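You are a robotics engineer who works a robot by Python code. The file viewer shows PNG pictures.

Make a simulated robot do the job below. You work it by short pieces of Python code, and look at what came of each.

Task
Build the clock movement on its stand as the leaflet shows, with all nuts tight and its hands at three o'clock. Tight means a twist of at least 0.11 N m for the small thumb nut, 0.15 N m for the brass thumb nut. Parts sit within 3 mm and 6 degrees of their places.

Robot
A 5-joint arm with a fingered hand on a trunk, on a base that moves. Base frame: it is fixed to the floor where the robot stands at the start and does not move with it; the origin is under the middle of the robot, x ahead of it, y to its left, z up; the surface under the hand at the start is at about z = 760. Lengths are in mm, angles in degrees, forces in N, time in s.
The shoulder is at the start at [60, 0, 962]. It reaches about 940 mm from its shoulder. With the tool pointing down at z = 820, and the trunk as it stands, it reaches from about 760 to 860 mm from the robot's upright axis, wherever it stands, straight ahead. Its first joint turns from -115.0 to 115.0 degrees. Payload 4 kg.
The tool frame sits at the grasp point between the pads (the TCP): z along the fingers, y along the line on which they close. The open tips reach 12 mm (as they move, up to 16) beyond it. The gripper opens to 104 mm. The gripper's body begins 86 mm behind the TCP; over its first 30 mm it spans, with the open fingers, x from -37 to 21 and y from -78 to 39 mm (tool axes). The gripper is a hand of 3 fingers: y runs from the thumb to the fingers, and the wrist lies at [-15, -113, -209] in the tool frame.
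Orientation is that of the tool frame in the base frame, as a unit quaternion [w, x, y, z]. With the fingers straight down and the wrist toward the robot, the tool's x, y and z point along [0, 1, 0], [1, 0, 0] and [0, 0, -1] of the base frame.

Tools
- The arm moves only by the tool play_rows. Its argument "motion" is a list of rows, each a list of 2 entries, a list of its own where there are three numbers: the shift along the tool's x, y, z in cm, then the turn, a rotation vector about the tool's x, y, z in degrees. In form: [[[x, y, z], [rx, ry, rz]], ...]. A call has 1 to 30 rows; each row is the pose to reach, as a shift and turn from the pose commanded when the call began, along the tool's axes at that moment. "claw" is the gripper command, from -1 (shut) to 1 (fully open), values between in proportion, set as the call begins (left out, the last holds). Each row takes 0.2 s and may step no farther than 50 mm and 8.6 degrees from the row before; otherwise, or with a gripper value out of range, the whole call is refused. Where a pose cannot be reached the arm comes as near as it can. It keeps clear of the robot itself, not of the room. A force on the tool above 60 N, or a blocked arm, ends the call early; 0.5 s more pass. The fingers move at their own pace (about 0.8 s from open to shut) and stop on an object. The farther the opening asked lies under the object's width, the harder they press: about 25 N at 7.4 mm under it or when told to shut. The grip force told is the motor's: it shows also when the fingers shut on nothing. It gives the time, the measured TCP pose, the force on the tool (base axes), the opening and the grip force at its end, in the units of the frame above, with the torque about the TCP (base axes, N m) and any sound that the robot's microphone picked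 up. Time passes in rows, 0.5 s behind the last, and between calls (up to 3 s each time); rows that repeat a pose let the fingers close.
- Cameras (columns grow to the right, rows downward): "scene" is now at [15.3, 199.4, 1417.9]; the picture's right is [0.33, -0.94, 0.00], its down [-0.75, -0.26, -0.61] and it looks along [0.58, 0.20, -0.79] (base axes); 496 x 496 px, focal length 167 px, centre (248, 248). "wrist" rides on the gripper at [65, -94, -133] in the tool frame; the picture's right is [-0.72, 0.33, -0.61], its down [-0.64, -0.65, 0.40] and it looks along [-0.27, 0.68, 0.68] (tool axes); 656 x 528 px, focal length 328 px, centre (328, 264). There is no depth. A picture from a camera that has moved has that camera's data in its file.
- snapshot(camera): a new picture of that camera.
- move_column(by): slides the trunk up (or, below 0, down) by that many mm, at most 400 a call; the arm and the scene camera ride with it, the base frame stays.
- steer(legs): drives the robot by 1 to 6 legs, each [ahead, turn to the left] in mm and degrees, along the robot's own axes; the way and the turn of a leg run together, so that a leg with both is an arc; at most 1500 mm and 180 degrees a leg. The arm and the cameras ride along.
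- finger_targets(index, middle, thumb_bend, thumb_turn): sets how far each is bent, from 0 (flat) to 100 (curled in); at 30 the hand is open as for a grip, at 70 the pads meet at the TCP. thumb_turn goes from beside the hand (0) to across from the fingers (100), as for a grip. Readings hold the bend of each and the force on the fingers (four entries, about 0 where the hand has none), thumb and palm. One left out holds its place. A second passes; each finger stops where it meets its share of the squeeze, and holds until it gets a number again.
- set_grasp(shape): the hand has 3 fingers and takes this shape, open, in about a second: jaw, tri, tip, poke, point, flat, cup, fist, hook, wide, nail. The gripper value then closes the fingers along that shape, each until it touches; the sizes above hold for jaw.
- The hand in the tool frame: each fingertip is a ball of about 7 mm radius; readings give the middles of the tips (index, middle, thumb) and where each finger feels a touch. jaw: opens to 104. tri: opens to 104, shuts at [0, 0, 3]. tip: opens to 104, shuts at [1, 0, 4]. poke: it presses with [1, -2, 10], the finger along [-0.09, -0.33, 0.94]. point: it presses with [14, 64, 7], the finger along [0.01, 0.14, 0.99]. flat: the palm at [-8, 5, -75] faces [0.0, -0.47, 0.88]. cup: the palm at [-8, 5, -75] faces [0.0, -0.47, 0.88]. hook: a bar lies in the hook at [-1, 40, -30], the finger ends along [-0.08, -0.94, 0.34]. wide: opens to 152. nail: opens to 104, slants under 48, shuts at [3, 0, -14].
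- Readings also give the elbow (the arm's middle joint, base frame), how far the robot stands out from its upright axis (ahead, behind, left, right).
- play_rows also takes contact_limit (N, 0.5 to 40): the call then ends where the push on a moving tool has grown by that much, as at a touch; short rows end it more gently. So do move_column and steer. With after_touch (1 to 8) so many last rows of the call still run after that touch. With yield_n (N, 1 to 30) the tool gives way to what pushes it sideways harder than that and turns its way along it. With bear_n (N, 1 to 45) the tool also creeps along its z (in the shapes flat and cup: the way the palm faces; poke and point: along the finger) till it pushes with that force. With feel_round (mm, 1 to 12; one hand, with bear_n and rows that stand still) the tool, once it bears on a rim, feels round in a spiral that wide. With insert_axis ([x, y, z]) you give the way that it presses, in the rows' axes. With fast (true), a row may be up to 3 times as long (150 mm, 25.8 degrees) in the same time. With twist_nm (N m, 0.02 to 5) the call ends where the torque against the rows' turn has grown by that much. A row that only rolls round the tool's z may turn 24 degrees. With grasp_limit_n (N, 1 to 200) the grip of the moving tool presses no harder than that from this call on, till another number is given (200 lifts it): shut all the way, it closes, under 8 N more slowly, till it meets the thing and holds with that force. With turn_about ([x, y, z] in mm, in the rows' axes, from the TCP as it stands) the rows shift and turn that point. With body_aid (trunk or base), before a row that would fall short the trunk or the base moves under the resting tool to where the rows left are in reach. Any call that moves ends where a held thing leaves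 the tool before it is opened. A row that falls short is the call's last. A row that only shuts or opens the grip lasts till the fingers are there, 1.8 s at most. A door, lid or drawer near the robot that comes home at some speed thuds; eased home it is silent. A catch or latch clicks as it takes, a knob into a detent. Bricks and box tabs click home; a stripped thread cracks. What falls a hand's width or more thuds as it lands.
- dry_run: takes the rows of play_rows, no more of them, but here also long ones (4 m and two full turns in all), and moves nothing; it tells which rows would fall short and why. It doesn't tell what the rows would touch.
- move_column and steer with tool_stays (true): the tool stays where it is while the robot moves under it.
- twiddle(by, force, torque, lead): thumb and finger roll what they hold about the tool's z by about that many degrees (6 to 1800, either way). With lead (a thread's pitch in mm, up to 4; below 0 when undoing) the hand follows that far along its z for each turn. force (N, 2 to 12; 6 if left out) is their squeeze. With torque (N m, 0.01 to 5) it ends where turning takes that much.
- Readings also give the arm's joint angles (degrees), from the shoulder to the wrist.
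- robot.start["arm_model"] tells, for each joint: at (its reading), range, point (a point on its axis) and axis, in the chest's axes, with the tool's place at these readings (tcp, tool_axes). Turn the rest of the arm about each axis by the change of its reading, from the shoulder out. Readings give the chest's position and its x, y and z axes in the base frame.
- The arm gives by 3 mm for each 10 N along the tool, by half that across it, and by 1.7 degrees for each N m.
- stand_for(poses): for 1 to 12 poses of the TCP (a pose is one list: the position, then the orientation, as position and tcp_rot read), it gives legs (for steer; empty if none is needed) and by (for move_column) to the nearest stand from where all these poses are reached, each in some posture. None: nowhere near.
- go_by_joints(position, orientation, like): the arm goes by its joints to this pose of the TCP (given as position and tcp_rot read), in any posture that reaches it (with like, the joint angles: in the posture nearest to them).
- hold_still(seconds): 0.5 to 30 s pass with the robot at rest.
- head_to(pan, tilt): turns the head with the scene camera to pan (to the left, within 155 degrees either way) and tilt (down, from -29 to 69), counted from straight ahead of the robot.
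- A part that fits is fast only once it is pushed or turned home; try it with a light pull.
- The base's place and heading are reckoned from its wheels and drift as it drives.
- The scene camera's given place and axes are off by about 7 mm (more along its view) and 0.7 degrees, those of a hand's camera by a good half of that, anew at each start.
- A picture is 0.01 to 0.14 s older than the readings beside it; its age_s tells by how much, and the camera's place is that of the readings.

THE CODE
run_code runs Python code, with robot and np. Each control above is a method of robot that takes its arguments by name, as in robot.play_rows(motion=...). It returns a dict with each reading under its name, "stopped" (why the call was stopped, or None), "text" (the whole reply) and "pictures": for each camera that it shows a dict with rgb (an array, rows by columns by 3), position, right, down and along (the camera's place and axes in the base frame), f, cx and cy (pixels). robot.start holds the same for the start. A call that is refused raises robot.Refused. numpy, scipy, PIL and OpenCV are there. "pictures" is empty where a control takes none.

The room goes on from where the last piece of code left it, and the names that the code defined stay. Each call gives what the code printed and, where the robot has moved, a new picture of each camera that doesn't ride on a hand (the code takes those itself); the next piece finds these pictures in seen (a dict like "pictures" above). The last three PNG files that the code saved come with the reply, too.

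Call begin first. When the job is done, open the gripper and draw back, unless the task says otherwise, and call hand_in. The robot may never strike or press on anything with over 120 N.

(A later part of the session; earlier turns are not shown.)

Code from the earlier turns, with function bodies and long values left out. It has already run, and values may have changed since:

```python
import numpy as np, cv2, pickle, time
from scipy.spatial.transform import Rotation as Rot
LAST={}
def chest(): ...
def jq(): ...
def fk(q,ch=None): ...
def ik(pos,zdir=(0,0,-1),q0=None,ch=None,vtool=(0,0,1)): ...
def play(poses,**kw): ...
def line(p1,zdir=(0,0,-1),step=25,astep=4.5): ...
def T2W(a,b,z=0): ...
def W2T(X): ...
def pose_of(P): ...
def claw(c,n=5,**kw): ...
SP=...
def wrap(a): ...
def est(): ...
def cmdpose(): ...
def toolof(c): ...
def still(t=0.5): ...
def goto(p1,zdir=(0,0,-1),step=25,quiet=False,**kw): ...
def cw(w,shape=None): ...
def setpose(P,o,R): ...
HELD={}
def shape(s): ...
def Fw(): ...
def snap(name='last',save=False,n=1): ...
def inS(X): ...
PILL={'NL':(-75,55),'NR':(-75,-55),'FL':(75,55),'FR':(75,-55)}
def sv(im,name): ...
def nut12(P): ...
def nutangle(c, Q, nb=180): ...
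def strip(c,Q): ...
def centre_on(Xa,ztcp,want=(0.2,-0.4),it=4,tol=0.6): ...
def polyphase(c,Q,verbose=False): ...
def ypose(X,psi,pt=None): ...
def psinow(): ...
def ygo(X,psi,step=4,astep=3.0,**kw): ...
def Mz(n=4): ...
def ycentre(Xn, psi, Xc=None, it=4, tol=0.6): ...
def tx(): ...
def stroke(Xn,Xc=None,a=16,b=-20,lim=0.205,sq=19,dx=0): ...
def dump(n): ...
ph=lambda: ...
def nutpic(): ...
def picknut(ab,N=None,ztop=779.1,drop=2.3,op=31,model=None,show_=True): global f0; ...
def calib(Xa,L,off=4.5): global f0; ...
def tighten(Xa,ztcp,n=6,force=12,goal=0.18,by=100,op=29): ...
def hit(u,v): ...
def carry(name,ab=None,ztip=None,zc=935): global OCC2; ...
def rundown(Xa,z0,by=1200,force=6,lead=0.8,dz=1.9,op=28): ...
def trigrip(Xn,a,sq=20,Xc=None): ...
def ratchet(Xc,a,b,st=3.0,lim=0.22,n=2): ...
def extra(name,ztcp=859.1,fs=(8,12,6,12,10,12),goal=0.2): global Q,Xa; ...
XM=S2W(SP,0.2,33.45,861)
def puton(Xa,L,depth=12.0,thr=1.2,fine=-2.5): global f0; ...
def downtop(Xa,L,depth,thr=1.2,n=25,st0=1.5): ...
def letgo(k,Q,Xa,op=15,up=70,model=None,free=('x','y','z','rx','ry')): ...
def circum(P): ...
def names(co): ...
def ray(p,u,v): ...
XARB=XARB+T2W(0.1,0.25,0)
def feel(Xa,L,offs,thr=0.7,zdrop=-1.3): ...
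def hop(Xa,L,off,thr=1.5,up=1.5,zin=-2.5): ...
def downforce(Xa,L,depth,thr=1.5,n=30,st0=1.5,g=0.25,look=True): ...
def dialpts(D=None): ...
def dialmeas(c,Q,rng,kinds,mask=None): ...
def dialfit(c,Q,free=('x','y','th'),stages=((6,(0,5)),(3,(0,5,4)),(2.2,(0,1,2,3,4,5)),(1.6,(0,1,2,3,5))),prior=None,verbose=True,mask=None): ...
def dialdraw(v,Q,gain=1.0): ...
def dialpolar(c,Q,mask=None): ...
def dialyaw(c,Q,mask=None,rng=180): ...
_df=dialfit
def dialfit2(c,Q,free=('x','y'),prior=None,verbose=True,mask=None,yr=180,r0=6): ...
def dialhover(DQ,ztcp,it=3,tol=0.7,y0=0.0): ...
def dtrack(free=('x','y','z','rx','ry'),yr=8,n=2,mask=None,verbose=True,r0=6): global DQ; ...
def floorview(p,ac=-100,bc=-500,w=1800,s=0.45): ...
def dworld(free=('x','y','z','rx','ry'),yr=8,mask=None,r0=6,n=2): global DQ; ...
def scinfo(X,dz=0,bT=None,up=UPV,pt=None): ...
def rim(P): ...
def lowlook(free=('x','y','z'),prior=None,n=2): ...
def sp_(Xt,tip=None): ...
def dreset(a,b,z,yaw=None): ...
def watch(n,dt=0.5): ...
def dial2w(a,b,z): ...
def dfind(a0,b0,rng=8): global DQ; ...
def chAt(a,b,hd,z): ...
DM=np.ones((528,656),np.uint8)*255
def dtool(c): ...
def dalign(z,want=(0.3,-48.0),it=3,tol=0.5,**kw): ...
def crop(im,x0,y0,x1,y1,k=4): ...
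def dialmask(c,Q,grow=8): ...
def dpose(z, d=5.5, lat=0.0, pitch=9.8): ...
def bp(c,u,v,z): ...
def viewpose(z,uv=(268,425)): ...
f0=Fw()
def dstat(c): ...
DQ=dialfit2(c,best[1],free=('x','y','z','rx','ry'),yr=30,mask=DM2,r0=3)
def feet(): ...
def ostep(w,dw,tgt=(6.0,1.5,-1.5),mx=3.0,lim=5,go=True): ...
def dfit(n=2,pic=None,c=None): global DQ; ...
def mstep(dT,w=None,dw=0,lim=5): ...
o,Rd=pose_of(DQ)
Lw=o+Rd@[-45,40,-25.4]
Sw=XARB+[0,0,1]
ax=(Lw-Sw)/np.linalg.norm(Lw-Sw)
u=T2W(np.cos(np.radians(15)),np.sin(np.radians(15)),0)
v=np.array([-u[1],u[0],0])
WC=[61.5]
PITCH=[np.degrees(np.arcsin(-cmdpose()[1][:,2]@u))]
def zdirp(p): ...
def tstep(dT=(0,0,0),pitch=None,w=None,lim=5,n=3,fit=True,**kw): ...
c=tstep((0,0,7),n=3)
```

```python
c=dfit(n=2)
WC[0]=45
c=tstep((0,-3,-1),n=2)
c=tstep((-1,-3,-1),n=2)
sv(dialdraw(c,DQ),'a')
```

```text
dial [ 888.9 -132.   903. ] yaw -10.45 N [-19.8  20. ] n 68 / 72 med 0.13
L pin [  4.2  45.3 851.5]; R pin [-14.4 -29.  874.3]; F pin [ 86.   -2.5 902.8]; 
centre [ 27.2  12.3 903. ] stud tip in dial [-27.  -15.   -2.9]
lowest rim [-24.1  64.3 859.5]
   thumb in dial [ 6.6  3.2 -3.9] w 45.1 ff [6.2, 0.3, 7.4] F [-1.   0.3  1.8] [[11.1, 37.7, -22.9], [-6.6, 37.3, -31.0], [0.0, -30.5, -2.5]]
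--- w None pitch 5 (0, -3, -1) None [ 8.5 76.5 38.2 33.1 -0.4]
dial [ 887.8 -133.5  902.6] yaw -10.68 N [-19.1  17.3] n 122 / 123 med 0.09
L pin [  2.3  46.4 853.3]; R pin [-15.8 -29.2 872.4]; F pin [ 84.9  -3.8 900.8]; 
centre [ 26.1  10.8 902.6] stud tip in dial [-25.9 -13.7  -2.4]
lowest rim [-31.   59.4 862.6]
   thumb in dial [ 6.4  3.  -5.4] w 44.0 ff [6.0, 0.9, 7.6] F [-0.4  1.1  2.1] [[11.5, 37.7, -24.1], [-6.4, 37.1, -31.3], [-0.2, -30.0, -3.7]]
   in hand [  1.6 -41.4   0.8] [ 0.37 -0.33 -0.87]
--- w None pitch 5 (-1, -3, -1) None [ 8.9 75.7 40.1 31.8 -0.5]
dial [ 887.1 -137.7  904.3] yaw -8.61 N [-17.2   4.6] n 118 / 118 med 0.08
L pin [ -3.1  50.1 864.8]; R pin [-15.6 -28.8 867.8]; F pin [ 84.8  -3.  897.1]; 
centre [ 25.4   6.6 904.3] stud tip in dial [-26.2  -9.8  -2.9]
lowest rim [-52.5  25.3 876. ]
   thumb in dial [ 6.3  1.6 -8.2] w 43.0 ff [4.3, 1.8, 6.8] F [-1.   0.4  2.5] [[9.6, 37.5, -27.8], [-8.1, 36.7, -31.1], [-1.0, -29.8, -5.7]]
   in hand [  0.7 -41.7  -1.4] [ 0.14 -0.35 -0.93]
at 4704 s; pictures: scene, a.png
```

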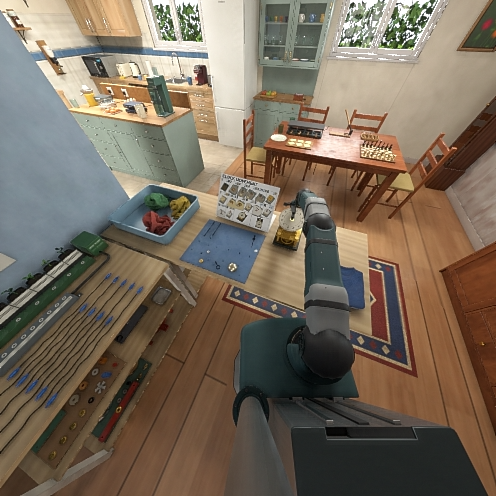

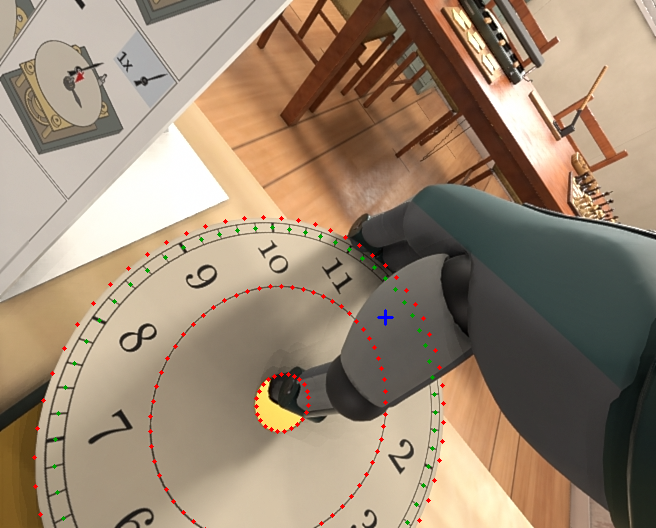

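```python
r=claw(-1,2,grasp_limit_n=5); still(0.5); c=dfit(); print('   in hand',HELD['o'].round(1),HELD['R'][:,2].round(2), LAST['fingertips'])
WC[0]=LAST['grip_width']+1
c=tstep((0,0,-0.5),w=51)
c=tstep((0,0,-1),w=55)
sv(dialdraw(c,DQ),'a')
```

```text
dial [ 887.  -137.8  904.1] yaw -8.77 N [-17.1   5. ] n 118 / 118 med 0.10
L pin [ -3.2  49.8 864.3]; R pin [-15.9 -29.1 868. ]; F pin [ 84.6  -3.5 896.8]; 
centre [ 25.3   6.4 904.1] stud tip in dial [-26.   -9.7  -2.8]
lowest rim [-50.5  32.4 875.7]
   thumb in dial [ 6.3  1.8 -7.9] w 44.2 ff [2.8, 1.2, 4.6] F [-0.9 -0.2  1.8] [[9.4, 37.5, -27.7], [-8.7, 36.6, -31.5], [-1.4, -30.0, -5.8]]
   in hand [  0.6 -41.8  -1.6] [ 0.15 -0.34 -0.93] [[8.5, 33.7, 3.9], [-8.8, 18.1, 2.5], [-1.2, -33.0, 3.4]]
--- w 51 pitch 5 (0, 0, -0.5) None [ 8.8 76.4 38.8 32.2 -0.6]
dial [ 887.4 -137.8  903.5] yaw -9.06 N [-15.3   9.6] n 116 / 116 med 0.10
L pin [ -3.3  47.2 861.4]; R pin [-17.3 -30.9 871.5]; F pin [ 84.6  -5.1 895.2]; 
centre [ 25.7   6.5 903.5] stud tip in dial [-26.2  -9.4  -3.4]
lowest rim [-40.6  51.4 874.8]
   thumb in dial [ 5.4  2.2 -4.8] w 48.9 ff [1.2, 0.2, 1.5] F [-0.4  0.1  0.6] [[9.6, 35.8, -21.6], None, [-1.4, -32.0, -5.8]]
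   in hand [  0.6 -44.1  -0.6] [ 0.22 -0.29 -0.93]
--- w 55 pitch 5 (0, 0, -1) None [ 8.9 77.2 37.6 32.7 -0.6]
dial [ 887.3 -138.   901.5] yaw -9.63 N [-12.7   9.7] n 114 / 114 med 0.09
L pin [ -4.7  47.4 860.8]; R pin [-19.2 -30.5 871.3]; F pin [ 83.9  -6.1 890.6]; 
centre [ 25.6   6.3 901.5] stud tip in dial [-25.4  -9.5  -2.7]
lowest rim [-36.8  58.1 875.8]
   thumb in dial [ 5.6  1.8 -4.8] w 51.5 ff [0.1, 0.1, 0.7] F [-0.4 -0.1  1.1] [None, None, [-1.6, -34.1, -4.0]]
   in hand [  0.9 -45.2  -0.7] [ 0.21 -0.25 -0.95]
at 4710 s; pictures: scene, a.png
```

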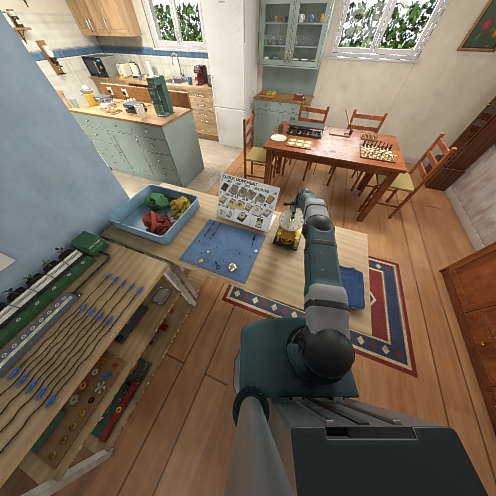

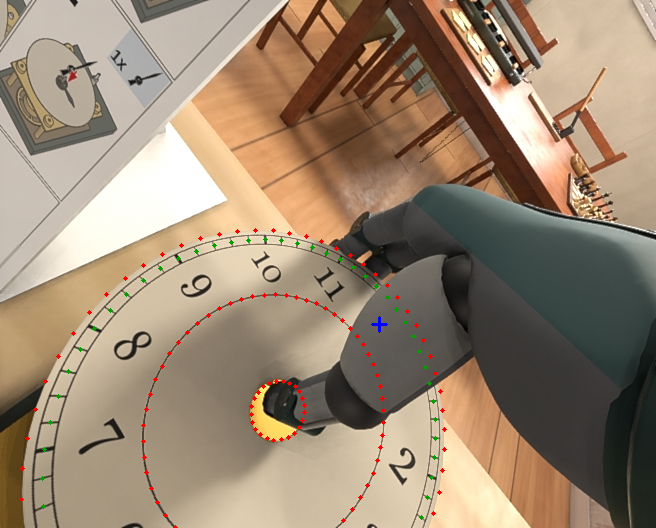

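```python
c=tstep((0,-2,-1.5),w=58.5)
c=tstep((0,-1,-1.5),w=62)
sv(dialdraw(c,DQ),'a')
```

```text
--- w 58.5 pitch 5 (0, -2, -1.5) None [ 9.  78.1 36.  33.3 -0.7]
dial [ 890.  -140.5  898. ] yaw -8.70 N [-2.2 -6.1] n 109 / 109 med 0.09
L pin [ -9.3  52.6 876.2]; R pin [-21.2 -26.  867.3]; F pin [ 83.6  -1.9 874. ]; 
centre [ 28.2   3.8 898. ] stud tip in dial [-27.4  -8.1  -2.6]
lowest rim [  1.3 -76.  886.3]
   thumb in dial [ 6.4  1.7 -3.8] w 59.2 ff [2.2, 0.3, 2.2] F [-0.1 -0.   1.7] [[10.3, 37.1, -10.7], [-9.0, 38.3, -9.3], [-0.4, -32.4, -0.2]]
   in hand [  0.3 -45.1   0.4] [-0.1  -0.14 -0.99]
--- w 62 pitch 5 (0, -1, -1.5) None [ 8.9 79.3 33.9 34.2 -0.7]
dial [ 892.  -140.5  897. ] yaw -8.38 N [-0.6 -5.5] n 107 / 107 med 0.10
L pin [ -8.2  52.1 875.7]; R pin [-19.8 -26.6 868. ]; F pin [ 84.9  -1.8 871.5]; 
centre [ 30.2   3.8 897. ] stud tip in dial [-29.3  -8.1  -2.4]
lowest rim [ 17.9 -79.7 886.7]
   thumb in dial [ 5.9  1.4 -4. ] w 61.9 ff [0.3, 0.3, 0.6] F [-0.7 -0.1  1.3] [None, None, [0.8, -34.2, -0.3]]
   in hand [ -0.3 -45.8  -0.7] [-0.1  -0.11 -0.99]
at 4714 s; pictures: scene, a.png
```

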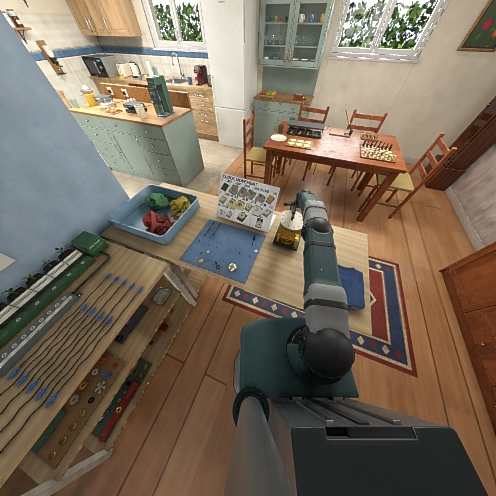

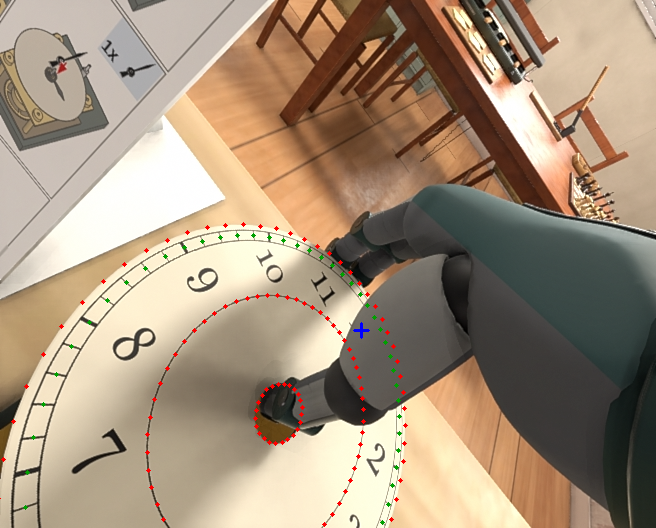

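```python
r=claw(-1,3,grasp_limit_n=6.5); WC[0]=58
c=dfit(n=1); print('   in hand',HELD['o'].round(1),HELD['R'][:,2].round(2))
def want(d=6.5,lat=0):
    o,_=pose_of(DQ); return W2T(XARB+d*u+lat*v-o)[:2]
e=want(); print(e)
def pre(d): 
    X=T2W(*d); DQ['x']+=X[0]; DQ['y']+=X[1]; DQ['z']+=X[2]
d=(e[0]*0.55,e[1]*0.7,0.3); pre(d); c=tstep(d,n=5)
e=want(); print(e)
assert abs(HELD['R'][1,2])<0.24 and abs(HELD['R'][0,2])<0.25
d=(e[0],e[1],0.3); pre(d); c=tstep(d,n=5)
print(want())
sv(dialdraw(c,DQ),'a'); sv(crop(c['rgb'],230,370,330,460,8),'b')
```

```text
dial [ 892.2 -139.9  897.4] yaw -8.32 N [-2.1 -2.6] n 109 / 109 med 0.10
L pin [ -7.3  51.5 872.7]; R pin [-18.9 -27.6 868.7]; F pin [ 85.8  -2.6 873.7]; 
centre [ 30.5   4.3 897.4] stud tip in dial [-29.5  -8.5  -2.2]
lowest rim [-22.1 -62.2 890.4]
   thumb in dial [ 6.5  2.7 -5.7] w 56.6 ff [4.2, 1.5, 5.5] F [-0.4 -0.4  2. ] [[9.5, 36.3, -11.1], [-9.3, 37.9, -11.0], [0.7, -32.2, -2.7]]
   in hand [ -0.3 -45.6  -1.2] [-0.04 -0.12 -0.99]
[-24.04  -2.7 ]
--- w None pitch 5 (np.float64(-13.222587648102111), np.float64(-1.893150786247097), 0.3) None [ 8.9 74.7 43.2 29.5 -0.7]
dial [ 879.1 -142.6  897. ] yaw -8.05 N [-2.7 -2.2] n 109 / 109 med 0.09
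L pin [-20.4  48.6 871.6]; R pin [-31.6 -30.5 868. ]; F pin [ 72.9  -5.1 873.9]; 
centre [ 17.3   1.7 897. ] stud tip in dial [-17.   -4.   -2.2]
lowest rim [-50.4 -49.2 889.8]
   thumb in dial [ 7.1  2.9 -4.6] w 55.7 ff [4.0, 1.3, 5.4] F [ 0.1 -0.3  1.7] [[9.2, 36.1, -11.0], [-9.0, 39.2, -10.8], [-0.1, -34.5, -2.0]]
   in hand [ -0.7 -45.9  -0.8] [-0.03 -0.13 -0.99]
[-10.92   0.02]
--- w None pitch 5 (np.float64(-10.9245725157866), np.float64(0.015753122401548202), 0.3) None [ 8.8 71.6 49.6 26.2 -0.6]
dial [ 868.2 -142.8  896. ] yaw -8.72 N [-5.7  1.4] n 111 / 111 med 0.10
L pin [-29.2  47.4 865.8]; R pin [-41.4 -31.7 866.6]; F pin [ 63.1  -7.2 876.3]; 
centre [  6.5   1.7 896. ] stud tip in dial [-6.2 -2.4 -1.5]
lowest rim [-75.5  21.7 885.3]
   thumb in dial [ 7.5  2.7 -4.8] w 54.0 ff [4.7, 0.7, 6.1] F [0.6 0.1 2. ] [[10.2, 35.6, -11.8], [-9.5, 37.8, -13.0], [1.7, -33.4, -1.0]]
   in hand [  0.5 -45.5   0.2] [ 0.04 -0.17 -0.99]
[-0.07  0.12]
at 4718 s; pictures: scene, a.png, b.png
```

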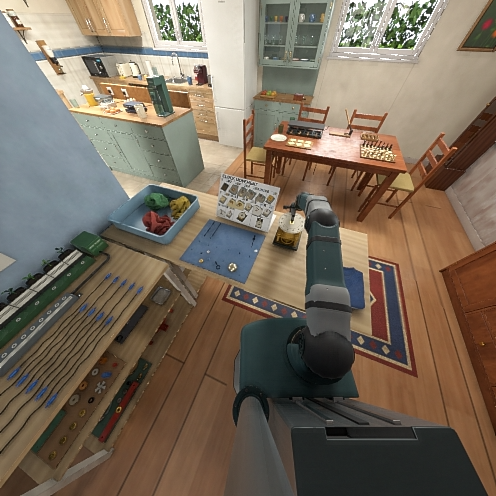

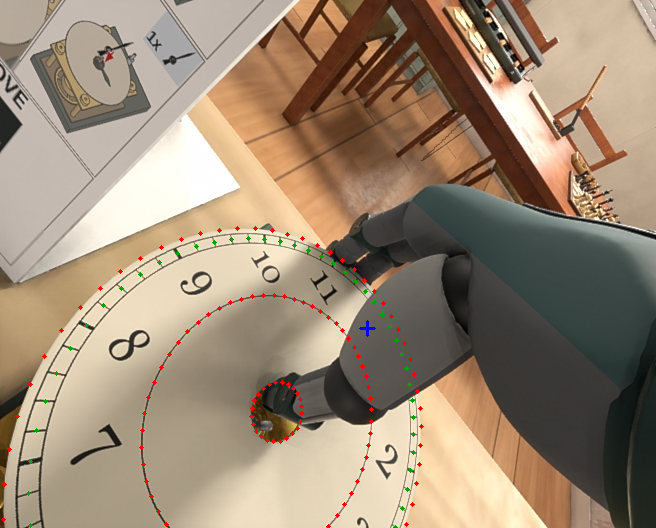

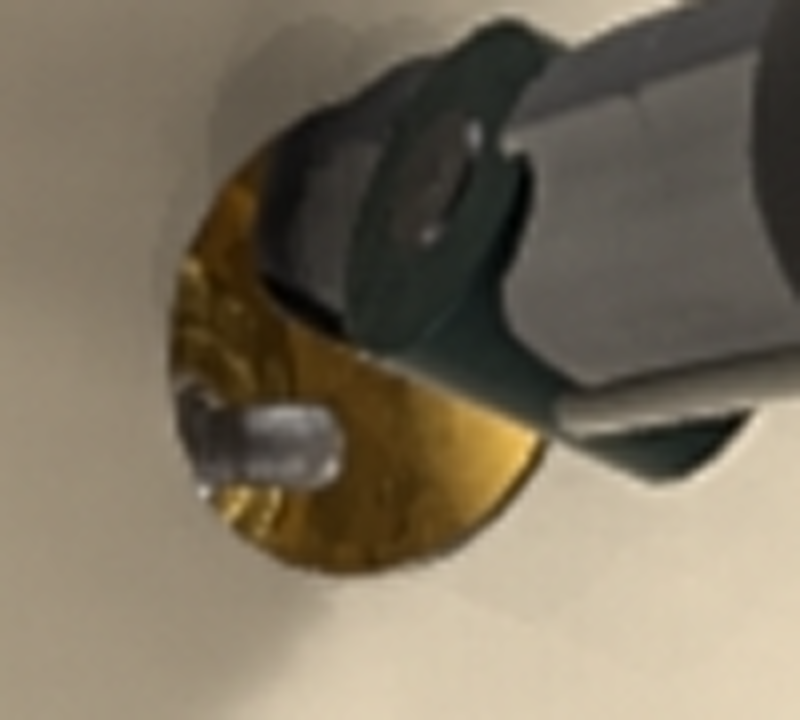

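```python
print(f0,Fw())
d=(-0.5,0,-4); pre(d); c=tstep(d,n=3,contact_limit=2.5)
print(Fw(),want(6))
sv(crop(c['rgb'],230,370,330,460,8),'b')
```

```text
[ 0.07  0.2  -1.69] [0.66 0.28 0.33]
--- w None pitch 5 (-0.5, 0, -4) None [ 8.8 72.  49.6 25.8 -0.6]
dial [ 867.8 -143.6  891.1] yaw -8.36 N [-6.1  1.5] n 110 / 110 med 0.09
L pin [-29.7  46.2 860.4]; R pin [-41.3 -32.9 861.4]; F pin [ 62.9  -7.7 871.8]; 
centre [  6.    0.9 891.1] stud tip in dial [-5.4 -1.5  3.4]
lowest rim [-75.9  20.3 879.6]
   thumb in dial [ 7.7  3.3 -3.7] w 54.5 ff [4.1, 0.8, 5.4] F [ 0.2 -0.3  1.4] [[9.2, 36.8, -12.3], [-8.3, 37.0, -13.4], [0.0, -33.3, -0.2]]
   in hand [ -0.  -45.5   0.7] [ 0.05 -0.17 -0.98]
[ 0.29 -0.06 -0.29] [-0.14  0.83]
at 4720 s; pictures: scene, b.png
```

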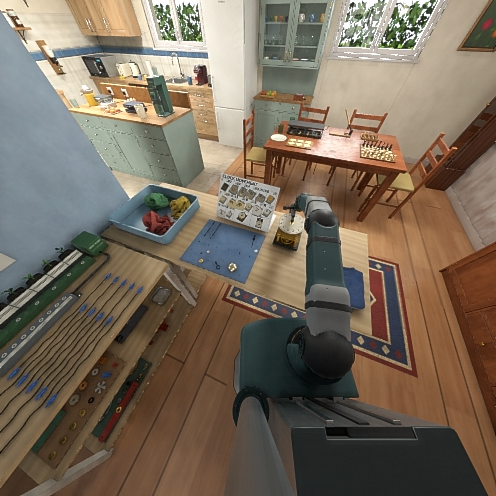

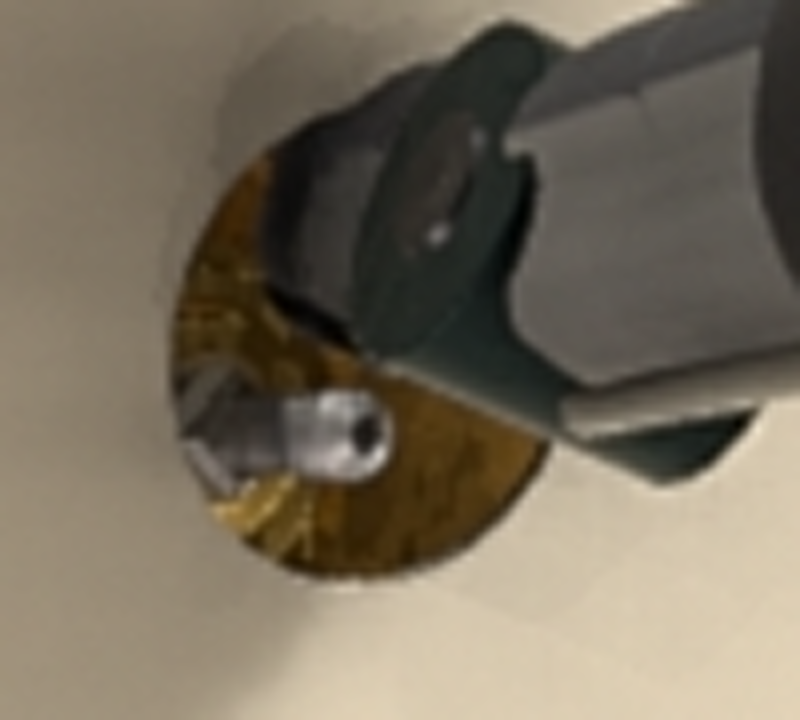

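```python
f0=Fw()
z0=est()[0][2]
tstep((-0.3,0.4,-9),n=9,contact_limit=1.5,fit=False); still(0.5)
pre((0,0,est()[0][2]-z0)); c=dfit(); print('   in hand',HELD['o'].round(1),HELD['R'][:,2].round(2),want(6))
sv(crop(c['rgb'],230,370,330,460,8),'b')
```

```text
--- w None pitch 5 (-0.3, 0.4, -9) None [ 8.7 73.  48.9 25.4 -0.5]
dial [ 867.9 -143.2  883.1] yaw -7.49 N [-6.8  3.2] n 111 / 111 med 0.09
L pin [-29.8  45.2 850.7]; R pin [-40.4 -34.  853.9]; F pin [ 63.3  -7.1 864.8]; 
centre [  6.2   1.3 883.1] stud tip in dial [-4.5 -2.3 11.4]
lowest rim [-68.3  40.1 869.9]
   thumb in dial [ 6.6  2.2 -4.2] w 53.4 ff [4.5, 0.6, 5.8] F [-0.2 -0.2  0.1] [[10.1, 36.4, -11.5], [-9.1, 38.4, -14.5], [0.9, -32.9, -0.3]]
   in hand [ -0.7 -45.3   0.4] [ 0.08 -0.18 -0.98] [-0.27  0.44]
at 4723 s; pictures: scene, b.png
```

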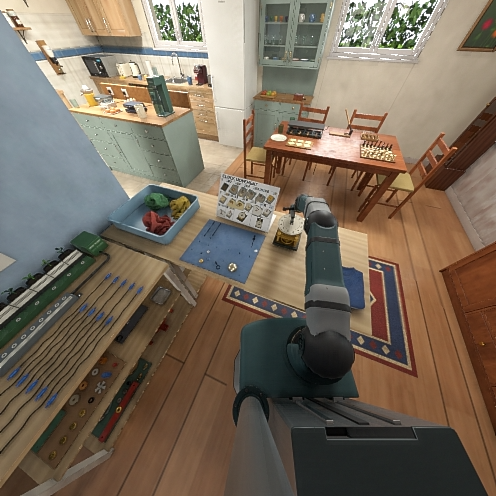

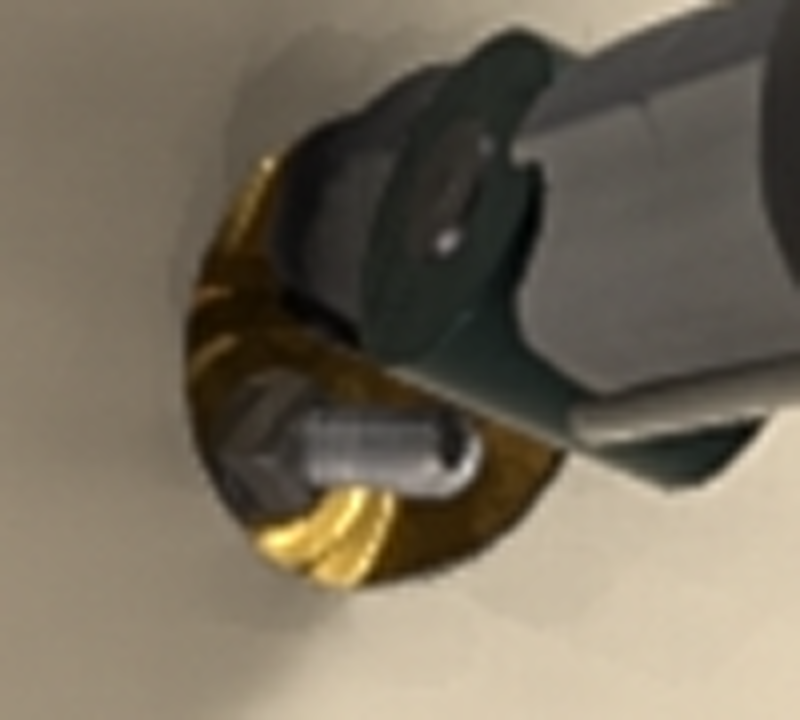

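```python
z0=est()[0][2]
tstep((0,0,-6),n=8,contact_limit=1.5,fit=False); still(0.5)
pre((0,0,est()[0][2]-z0)); c=dfit(); print('   in hand',HELD['o'].round(1),HELD['R'][:,2].round(2),want(6))
sv(crop(c['rgb'],230,370,330,460,8),'b')
```

```text
--- w None pitch 5 (0, 0, -6) stopped in row 6: the force on the tool changed by as much as was asked; the commanded pose now lies on the row's line, as far along as the tool got [ 8.8 73.2 48.7 25.5 -0.6]
dial [ 868.7 -143.9  881.9] yaw -7.65 N [-7.4  2.8] n 109 / 109 med 0.11
L pin [-28.6  44.8 849.4]; R pin [-39.4 -34.4 852. ]; F pin [ 64.2  -7.8 864.2]; 
centre [  6.9   0.6 881.9] stud tip in dial [-5.  -1.6 12.7]
lowest rim [-70.5  32.9 868.1]
   thumb in dial [ 7.2  3.6 -3.4] w 53.4 ff [5.6, 0.7, 9.6] F [ 1.6 -0.2  0.3] [[10.1, 37.0, -13.2], [-8.9, 38.8, -14.4], [-0.1, -34.9, 1.5]]
   in hand [ -0.4 -44.7   0.9] [ 0.07 -0.19 -0.98] [-1.02  1.14]
at 4725 s; pictures: scene, b.png
```

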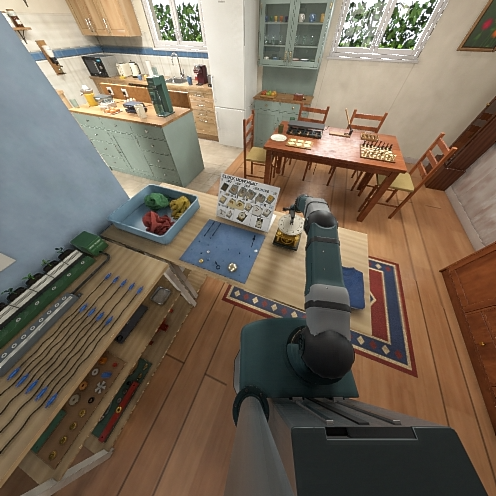

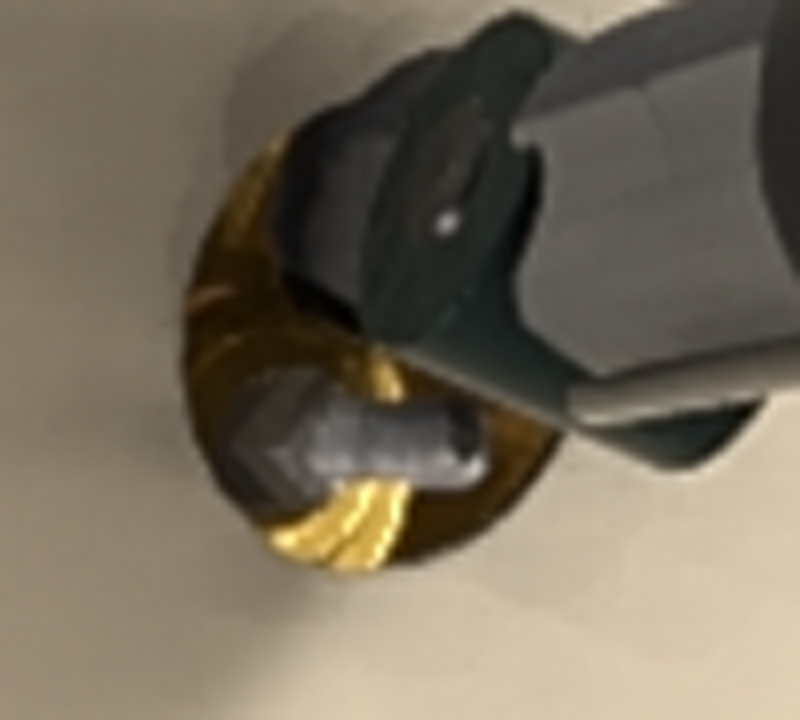

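```python
WC[0]=55
c=tstep((0.5,0,0.5),w=60)
c=tstep((0,0,0),w=64)
c=tstep((0,0,0),w=68)
c=tstep((0,0,0),w=72)
c=tstep((0,0,0),w=77)
sv(dialdraw(c,DQ),'a');sv(crop(c['rgb'],220,370,330,470,8),'b')
```

```text
--- w 60 pitch 5 (0.5, 0, 0.5) None [ 8.7 74.2 46.7 27.  -0.6]
dial [ 870.5 -141.8  879.3] yaw -7.72 N [-5.3 -0.2] n 112 / 112 med 0.10
L pin [-28.   48.4 850.5]; R pin [-38.7 -30.8 849.3]; F pin [ 65.4  -4.6 859. ]; 
centre [  8.7   2.7 879.3] stud tip in dial [-6.9 -3.3 15.4]
lowest rim [-75.6  -0.7 869.3]
   thumb in dial [ 6.   2.2 -1.1] w 59.9 ff [0.1, 0.0, 3.4] F [1.8 0.3 0.6] [None, None, [0.0, -42.8, 6.1]]
   in hand [ -0.4 -44.6   3. ] [ 0.01 -0.17 -0.98]
--- w 64 pitch 5 (0, 0, 0) None [ 8.8 75.  44.9 28.  -0.6]
dial [ 870.6 -142.4  878.7] yaw -8.13 N [-3.7  0.6] n 109 / 109 med 0.10
L pin [-28.2  47.7 850.3]; R pin [-39.6 -31.5 850.5]; F pin [ 64.9  -6.  857. ]; 
centre [  8.9   2.1 878.7] stud tip in dial [-7.4 -3.1 15.7]
lowest rim [-74.9  14.  871. ]
   thumb in dial [ 5.5  1.9 -0.1] w 66.5 ff [0.0, 0.2, 4.5] F [3.1 1.1 2.5] [None, None, [1.2, -46.5, 7.9]]
   in hand [  0.3 -47.3   4.8] [ 0.02 -0.15 -0.99]
--- w 68 pitch 5 (0, 0, 0) None [ 8.8 75.4 44.3 28.3 -0.6]
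dial [ 870.6 -143.   878.1] yaw -8.24 N [-0.6  0.2] n 109 / 109 med 0.11
L pin [-29.6  47.4 852.2]; R pin [-41.1 -31.8 852.3]; F pin [ 63.6  -6.5 853.3]; 
centre [  8.9   1.5 878.1] stud tip in dial [-8.4 -2.5 15.9]
lowest rim [-71.8  28.1 875.1]
   thumb in dial [5.4 2.7 0.2] w 64.8 ff [0.8, 0.2, 1.1] F [-0.1 -0.1  0. ] [[8.2, 34.0, -2.3], None, [-0.7, -37.0, 3.0]]
   in hand [ -0.4 -48.    4.3] [-0.   -0.09 -1.  ]
--- w 72 pitch 5 (0, 0, 0) None [ 8.7 76.7 41.4 30.3 -0.6]
dial [ 870.6 -143.   876.3] yaw -9.48 N [6.4 1.7] n 114 / 120 med 0.09
L pin [-31.7  47.7 854. ]; R pin [-44.6 -31.2 857.7]; F pin [ 59.9  -8.4 845.2]; 
centre [  8.8   1.5 876.3] stud tip in dial [-10.2  -3.5  16.5]
lowest rim [ 89.9  24.  864.3]
   thumb in dial [4.5 1.9 4.5] w 71.8 ff [0.0, 0.0, 2.7] F [2.2 0.4 1.4] [None, None, [0.0, -51.8, 7.4]]
   in hand [ -0.9 -50.8   6.5] [-0.    0.02 -1.  ]
--- w 77 pitch 5 (0, 0, 0) None [ 8.8 77.5 40.  31.1 -0.7]
dial [ 870.5 -142.6  876.8] yaw -9.53 N [6.4 1.7] n 114 / 123 med 0.09
L pin [-31.6  48.1 854.4]; R pin [-44.7 -30.7 858.1]; F pin [ 59.9  -8.  845.7]; 
centre [  8.8   1.9 876.8] stud tip in dial [-10.   -3.8  16. ]
lowest rim [ 89.9  24.4 864.9]
   thumb in dial [4.3 3.8 3.6] w 76.3 ff [0.1, 0.1, 3.8] F [3.  0.5 2. ] [None, None, [0.9, -52.8, 7.6]]
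   in hand [ -0.1 -52.4   6.4] [-0.    0.02 -1.  ]
at 4736 s; pictures: scene, a.png, b.png
```

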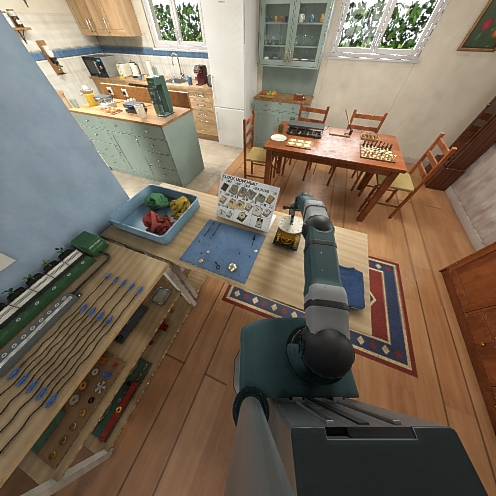

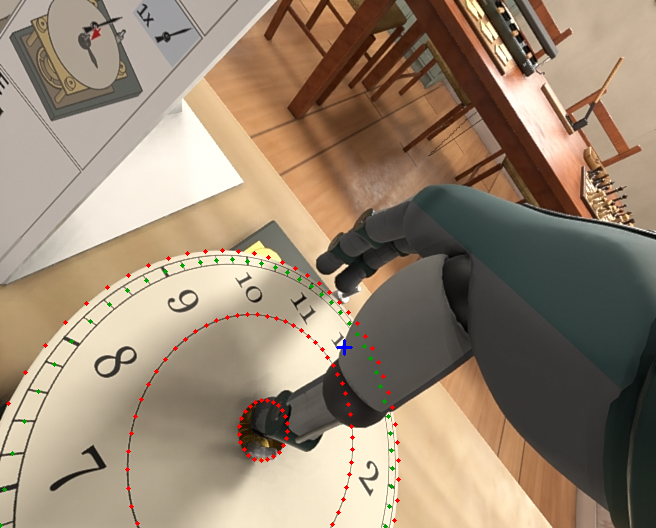

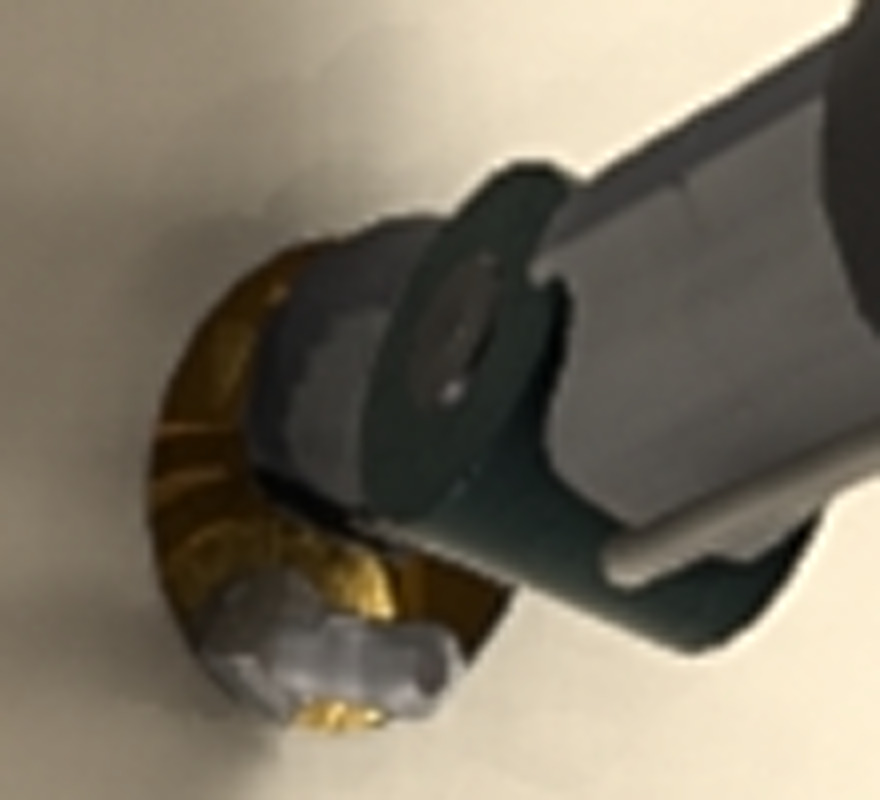

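```python
tstep((1.5,0.4,5),n=3,fit=False); tstep((0,0,12),n=3,fit=False,contact_limit=3); 
tstep((0,0,45),n=4,fit=False,contact_limit=3); still(0.5)
c=dfit()
shape('poke'); print(LAST['fingertips'],LAST['bend'])
c=snap(n=2); sv(dialdraw(c,DQ),'a'); print(PILL)
```

```text
--- w None pitch 5 (1.5, 0.4, 5) None [ 8.8 77.3 39.6 31.5 -0.6]
--- w None pitch 5 (0, 0, 12) None [ 8.8 76.  40.3 32.1 -0.6]
--- w None pitch 5 (0, 0, 45) None [ 8.8 70.7 43.  34.7 -0.6]
dial [ 870.2 -142.5  876.7] yaw -9.43 N [6.4 1.9] n 158 / 163 med 0.10
L pin [-32.1  48.  854.2]; R pin [-45.  -30.8 858.2]; F pin [ 59.5  -8.  845.6]; 
centre [  8.4   2.  876.7] stud tip in dial [-9.7 -3.9 16.1]
lowest rim [ 89.5  24.5 864.6]
   thumb in dial [ 0.5 -0.1 65.4] w 74.4 ff [0.0, 0.0, 0.1] F [-0.2  0.4 -0.2] None
[[0.7, 6.0, 3.7], [-9.6, -3.4, -44.8], [11.8, 2.9, -39.5]] [69.0, 91.0, 100.0, 93.0]
{'NL': (-75, 55), 'NR': (-75, -55), 'FL': (75, 55), 'FR': (75, -55)}
at 4742 s; pictures: scene, a.png
```

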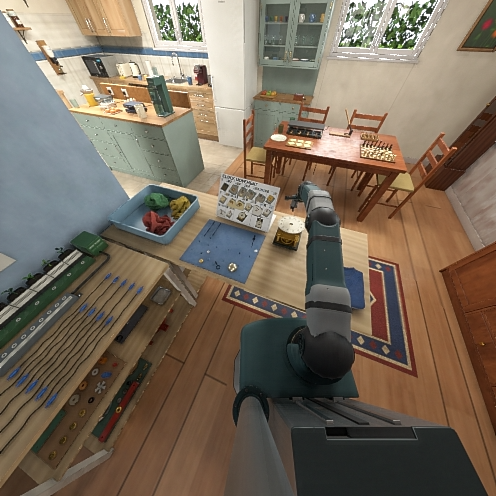

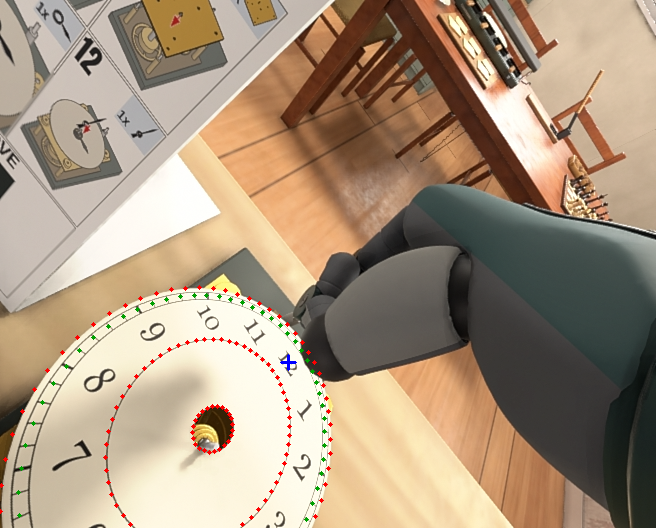

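```python
still(0.6); print(LAST['fingertips'])
BALL=np.array(LAST['fingertips'][0])
def zdirX(X,p):
    b=chest()[0]; uu=(X-b); uu[2]=0; uu/=np.linalg.norm(uu)
    return -np.sin(np.radians(p))*uu+[0,0,-np.cos(np.radians(p))]
def ballpose(X,pitch,ball=None):
    ball=BALL if ball is None else ball
    zd=zdirX(X,pitch); P=X; q=None
    for i in range(3):
        q,e=ik(P,zd,q0=q); P=X-fk(q)[1]@ball
    return P,zd,q,e
def ballgo(X,pitch=-8,step=10,**kw):
    P,zd,q,e=ballpose(X,pitch); return goto(P,zd,step=step,quiet=True,**kw)
def rimpt(ang,r,z,Q=None):
    o=pose_of(DQ if Q is None else Q)[0]; a=np.radians(ang+SP['th']); return np.array([o[0]+r*np.cos(a),o[1]+r*np.sin(a),z])
X=rimpt(13,85+7+5,865.8); print(inS(X),ballpose(X,-8)[2:])
ballgo(X+[0,0,60]); ballgo(X+[0,0,20]); still(0.6)
DM0=DM.copy()
DM=np.ones((528,656),np.uint8)*255
cv2.fillPoly(DM,[np.array([[285,325],[300,280],[335,245],[400,190],[460,175],[656,220],[656,528],[540,528],[470,355],[335,392],[298,372]])],0)
c=dfit(pic='a'); P,R=toolof(c); print('ball',inS(P+R@BALL))
```

```text
[[2.0, -0.7, 3.5], [-8.5, -3.6, -46.8], [5.5, -2.9, -41.9]]
[102.93  23.78 865.8 ] (array([ 8.94, 80.88, 39.39, 14.74,  0.41]), np.float64(0.013858629615357804))
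dial [ 870.8 -142.6  876.1] yaw -9.45 N [6.5 1.8] n 98 / 100 med 0.09
L pin [-31.5  48.  853.8]; R pin [-44.4 -30.8 857.7]; F pin [ 60.1  -8.  845. ]; 
centre [  9.1   1.9 876.1] stud tip in dial [-10.4  -3.9  16.6]
lowest rim [ 90.1  24.4 864. ]
   thumb in dial [73.1 35.  61. ] w 0.0 ff [0.1, 0.1, 0.0] F [-0.4 -0.3  0.4] None
ball [102.14  24.58 882.47]
at 4746 s; pictures: scene, a.png
```

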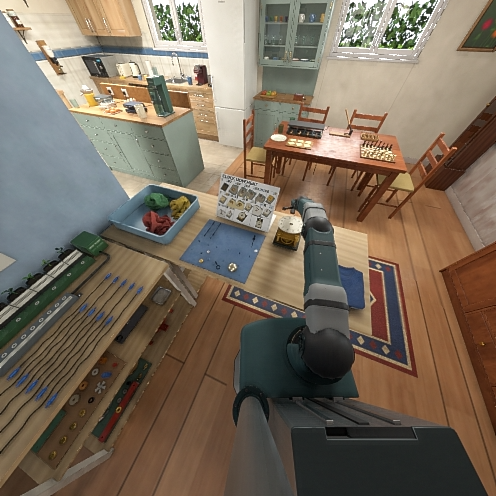

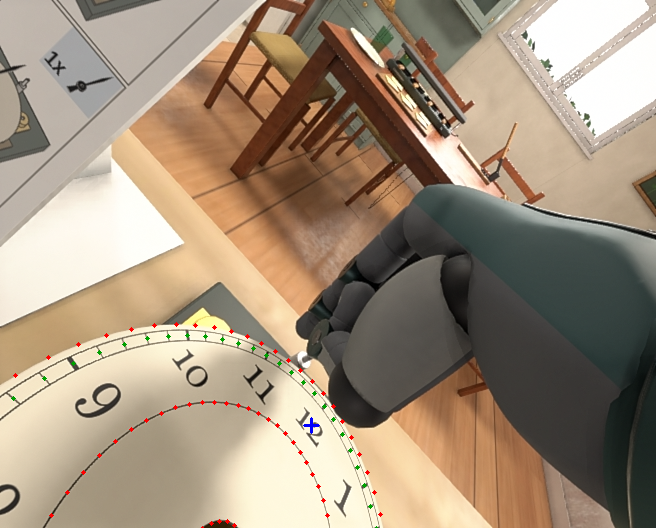

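```python
def ballnow(): P,R=est(); return P+R@BALL
def bmove(d,pitch=-8,step=2,**kw):
    p,Rc=cmdpose(); return ballgo(p+Rc@BALL+np.array(d,float),pitch,step=step,**kw)
def dq(n=2,free=('x','y','z','rx','ry'),quiet=False):
    global DQ
    c=snap(n=n); best=None; o0,R0=pose_of(DQ)
    starts=[dict(DQ)]+[dict(DQ,rx=0,ry=0,z=z) for z in (866.5,869.5,872)]
    for Q in starts:
        try: Q=_df(c,Q,free=free,stages=((8,(0,5)),(5,(0,5)),(3,(0,5,4)),(2.2,(0,1,2,4,5)),(1.6,(0,1,2,4,5))),verbose=False,mask=DM)
        except Exception: continue
        if best is None or dialfit.n>best[0]: best=(dialfit.n,Q)
    DQ=dialfit2(c,best[1],free=free,yr=15,mask=DM,r0=3,verbose=False); o,Rd=pose_of(DQ)
    b=ballnow()-o
    print('C',inS(o).round(1),'yaw %.2f'%wrap(DQ['th']-SP['th']),'N',np.degrees(W2T(Rd[:,2])[:2]).round(1),'n',dialfit.n,'| pins z',[round((o+Rd@[a,b_,-25.4])[2],1) for a,b_ in ((-45,40),(-45,-40),(55,0))],'| ball r %.1f ang %.1f z %.1f'%(np.linalg.norm(b[:2]),np.degrees(np.arctan2(b[1],b[0]))-SP['th'],ballnow()[2]),'ff',LAST['finger forces'][0],'F',(Fw()-f0).round(1))
    return c
f0=Fw()
r=bmove([0,0,866-ballnow()[2]],step=3,contact_limit=2); still(0.6); c=dq()
dirp=-T2W(np.cos(np.radians(13)),np.sin(np.radians(13)),0)
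for i in range(3):
    r=bmove(dirp*(3 if i<2 else 2)+[0,0,0.5*(866-ballnow()[2])],step=1,contact_limit=3); still(0.6); c=dq()
sv(dialdraw(c,DQ),'a')
```

```text
C [  9.2   1.5 876.9] yaw -9.47 N [6.5 1.8] n 78 | pins z [np.float64(854.6), np.float64(858.5), np.float64(845.8)] | ball r 96.4 ang 13.6 z 868.8 ff 0.1 F [0.1 0.  0. ]
C [  8.8   2.  876.8] yaw -9.45 N [6.5 1.8] n 83 | pins z [np.float64(854.5), np.float64(858.3), np.float64(845.6)] | ball r 92.8 ang 14.2 z 866.7 ff 0.1 F [ 0.2  0.8 -0.4]
C [  9.    2.3 875.7] yaw -9.42 N [6.5 1.8] n 82 | pins z [np.float64(853.4), np.float64(857.3), np.float64(844.6)] | ball r 89.5 ang 14.1 z 865.2 ff 0.0 F [-0.3  0.4 -0.4]
C [  9.4   1.9 876.3] yaw -9.53 N [6.5 1.6] n 87 | pins z [np.float64(854.1), np.float64(857.8), np.float64(845.1)] | ball r 87.1 ang 13.5 z 865.7 ff 0.1 F [ 0.2  0.4 -0.5]
at 4753 s; pictures: scene, a.png
```

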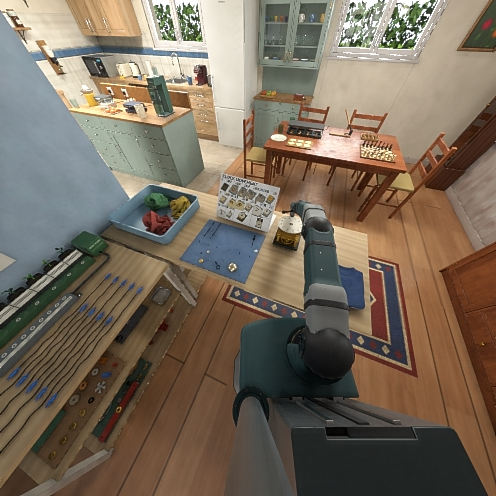

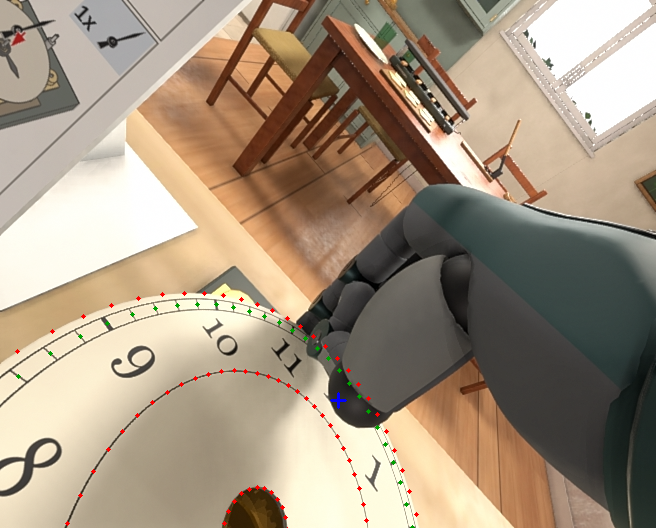

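```python
print(LAST['fingertips'])
for i in range(4):
    r=bmove(dirp*2+[0,0,0.5*(866-ballnow()[2])],step=1,contact_limit=3); still(0.6); c=dq()
    if r['stopped'] or abs(DQ['rx'])+abs(DQ['ry'])<3: break
sv(dialdraw(c,DQ),'a'); print(LAST.get('touch'),LAST['fingertips'])
```

```text
[[2.3, 1.4, 2.7], [-8.5, -3.6, -46.8], [5.5, -2.9, -41.9]]
C [  8.2   1.8 876. ] yaw -9.14 N [6.5 1.7] n 87 | pins z [np.float64(853.8), np.float64(857.5), np.float64(844.9)] | ball r 87.2 ang 14.3 z 865.3 ff 0.4 F [ 0.3  0.7 -0. ]
C [  2.1   1.7 874.4] yaw -8.44 N [5.6 9.8] n 85 | pins z [np.float64(845.5), np.float64(860.1), np.float64(845.4)] | ball r 91.0 ang 13.6 z 866.7 ff 0.0 F [ 0.   0.4 -0.6]
C [  2.    1.9 874.5] yaw -8.50 N [5.6 9.8] n 88 | pins z [np.float64(845.6), np.float64(860.3), np.float64(845.6)] | ball r 88.7 ang 12.5 z 866.6 ff 0.1 F [ 0.1  0.5 -0.3]
C [ -0.6  -2.6 870.5] yaw -8.25 N [ 0.1 -0.3] n 78 | pins z [np.float64(845.5), np.float64(845.0), np.float64(844.9)] | ball r 91.1 ang 15.7 z 865.7 ff 0.0 F [ 0.2  0.4 -0.4]
None [[2.1, 0.3, 2.4], [-8.5, -3.6, -46.8], [5.5, -2.9, -41.9]]
at 4760 s; pictures: scene, a.png
```

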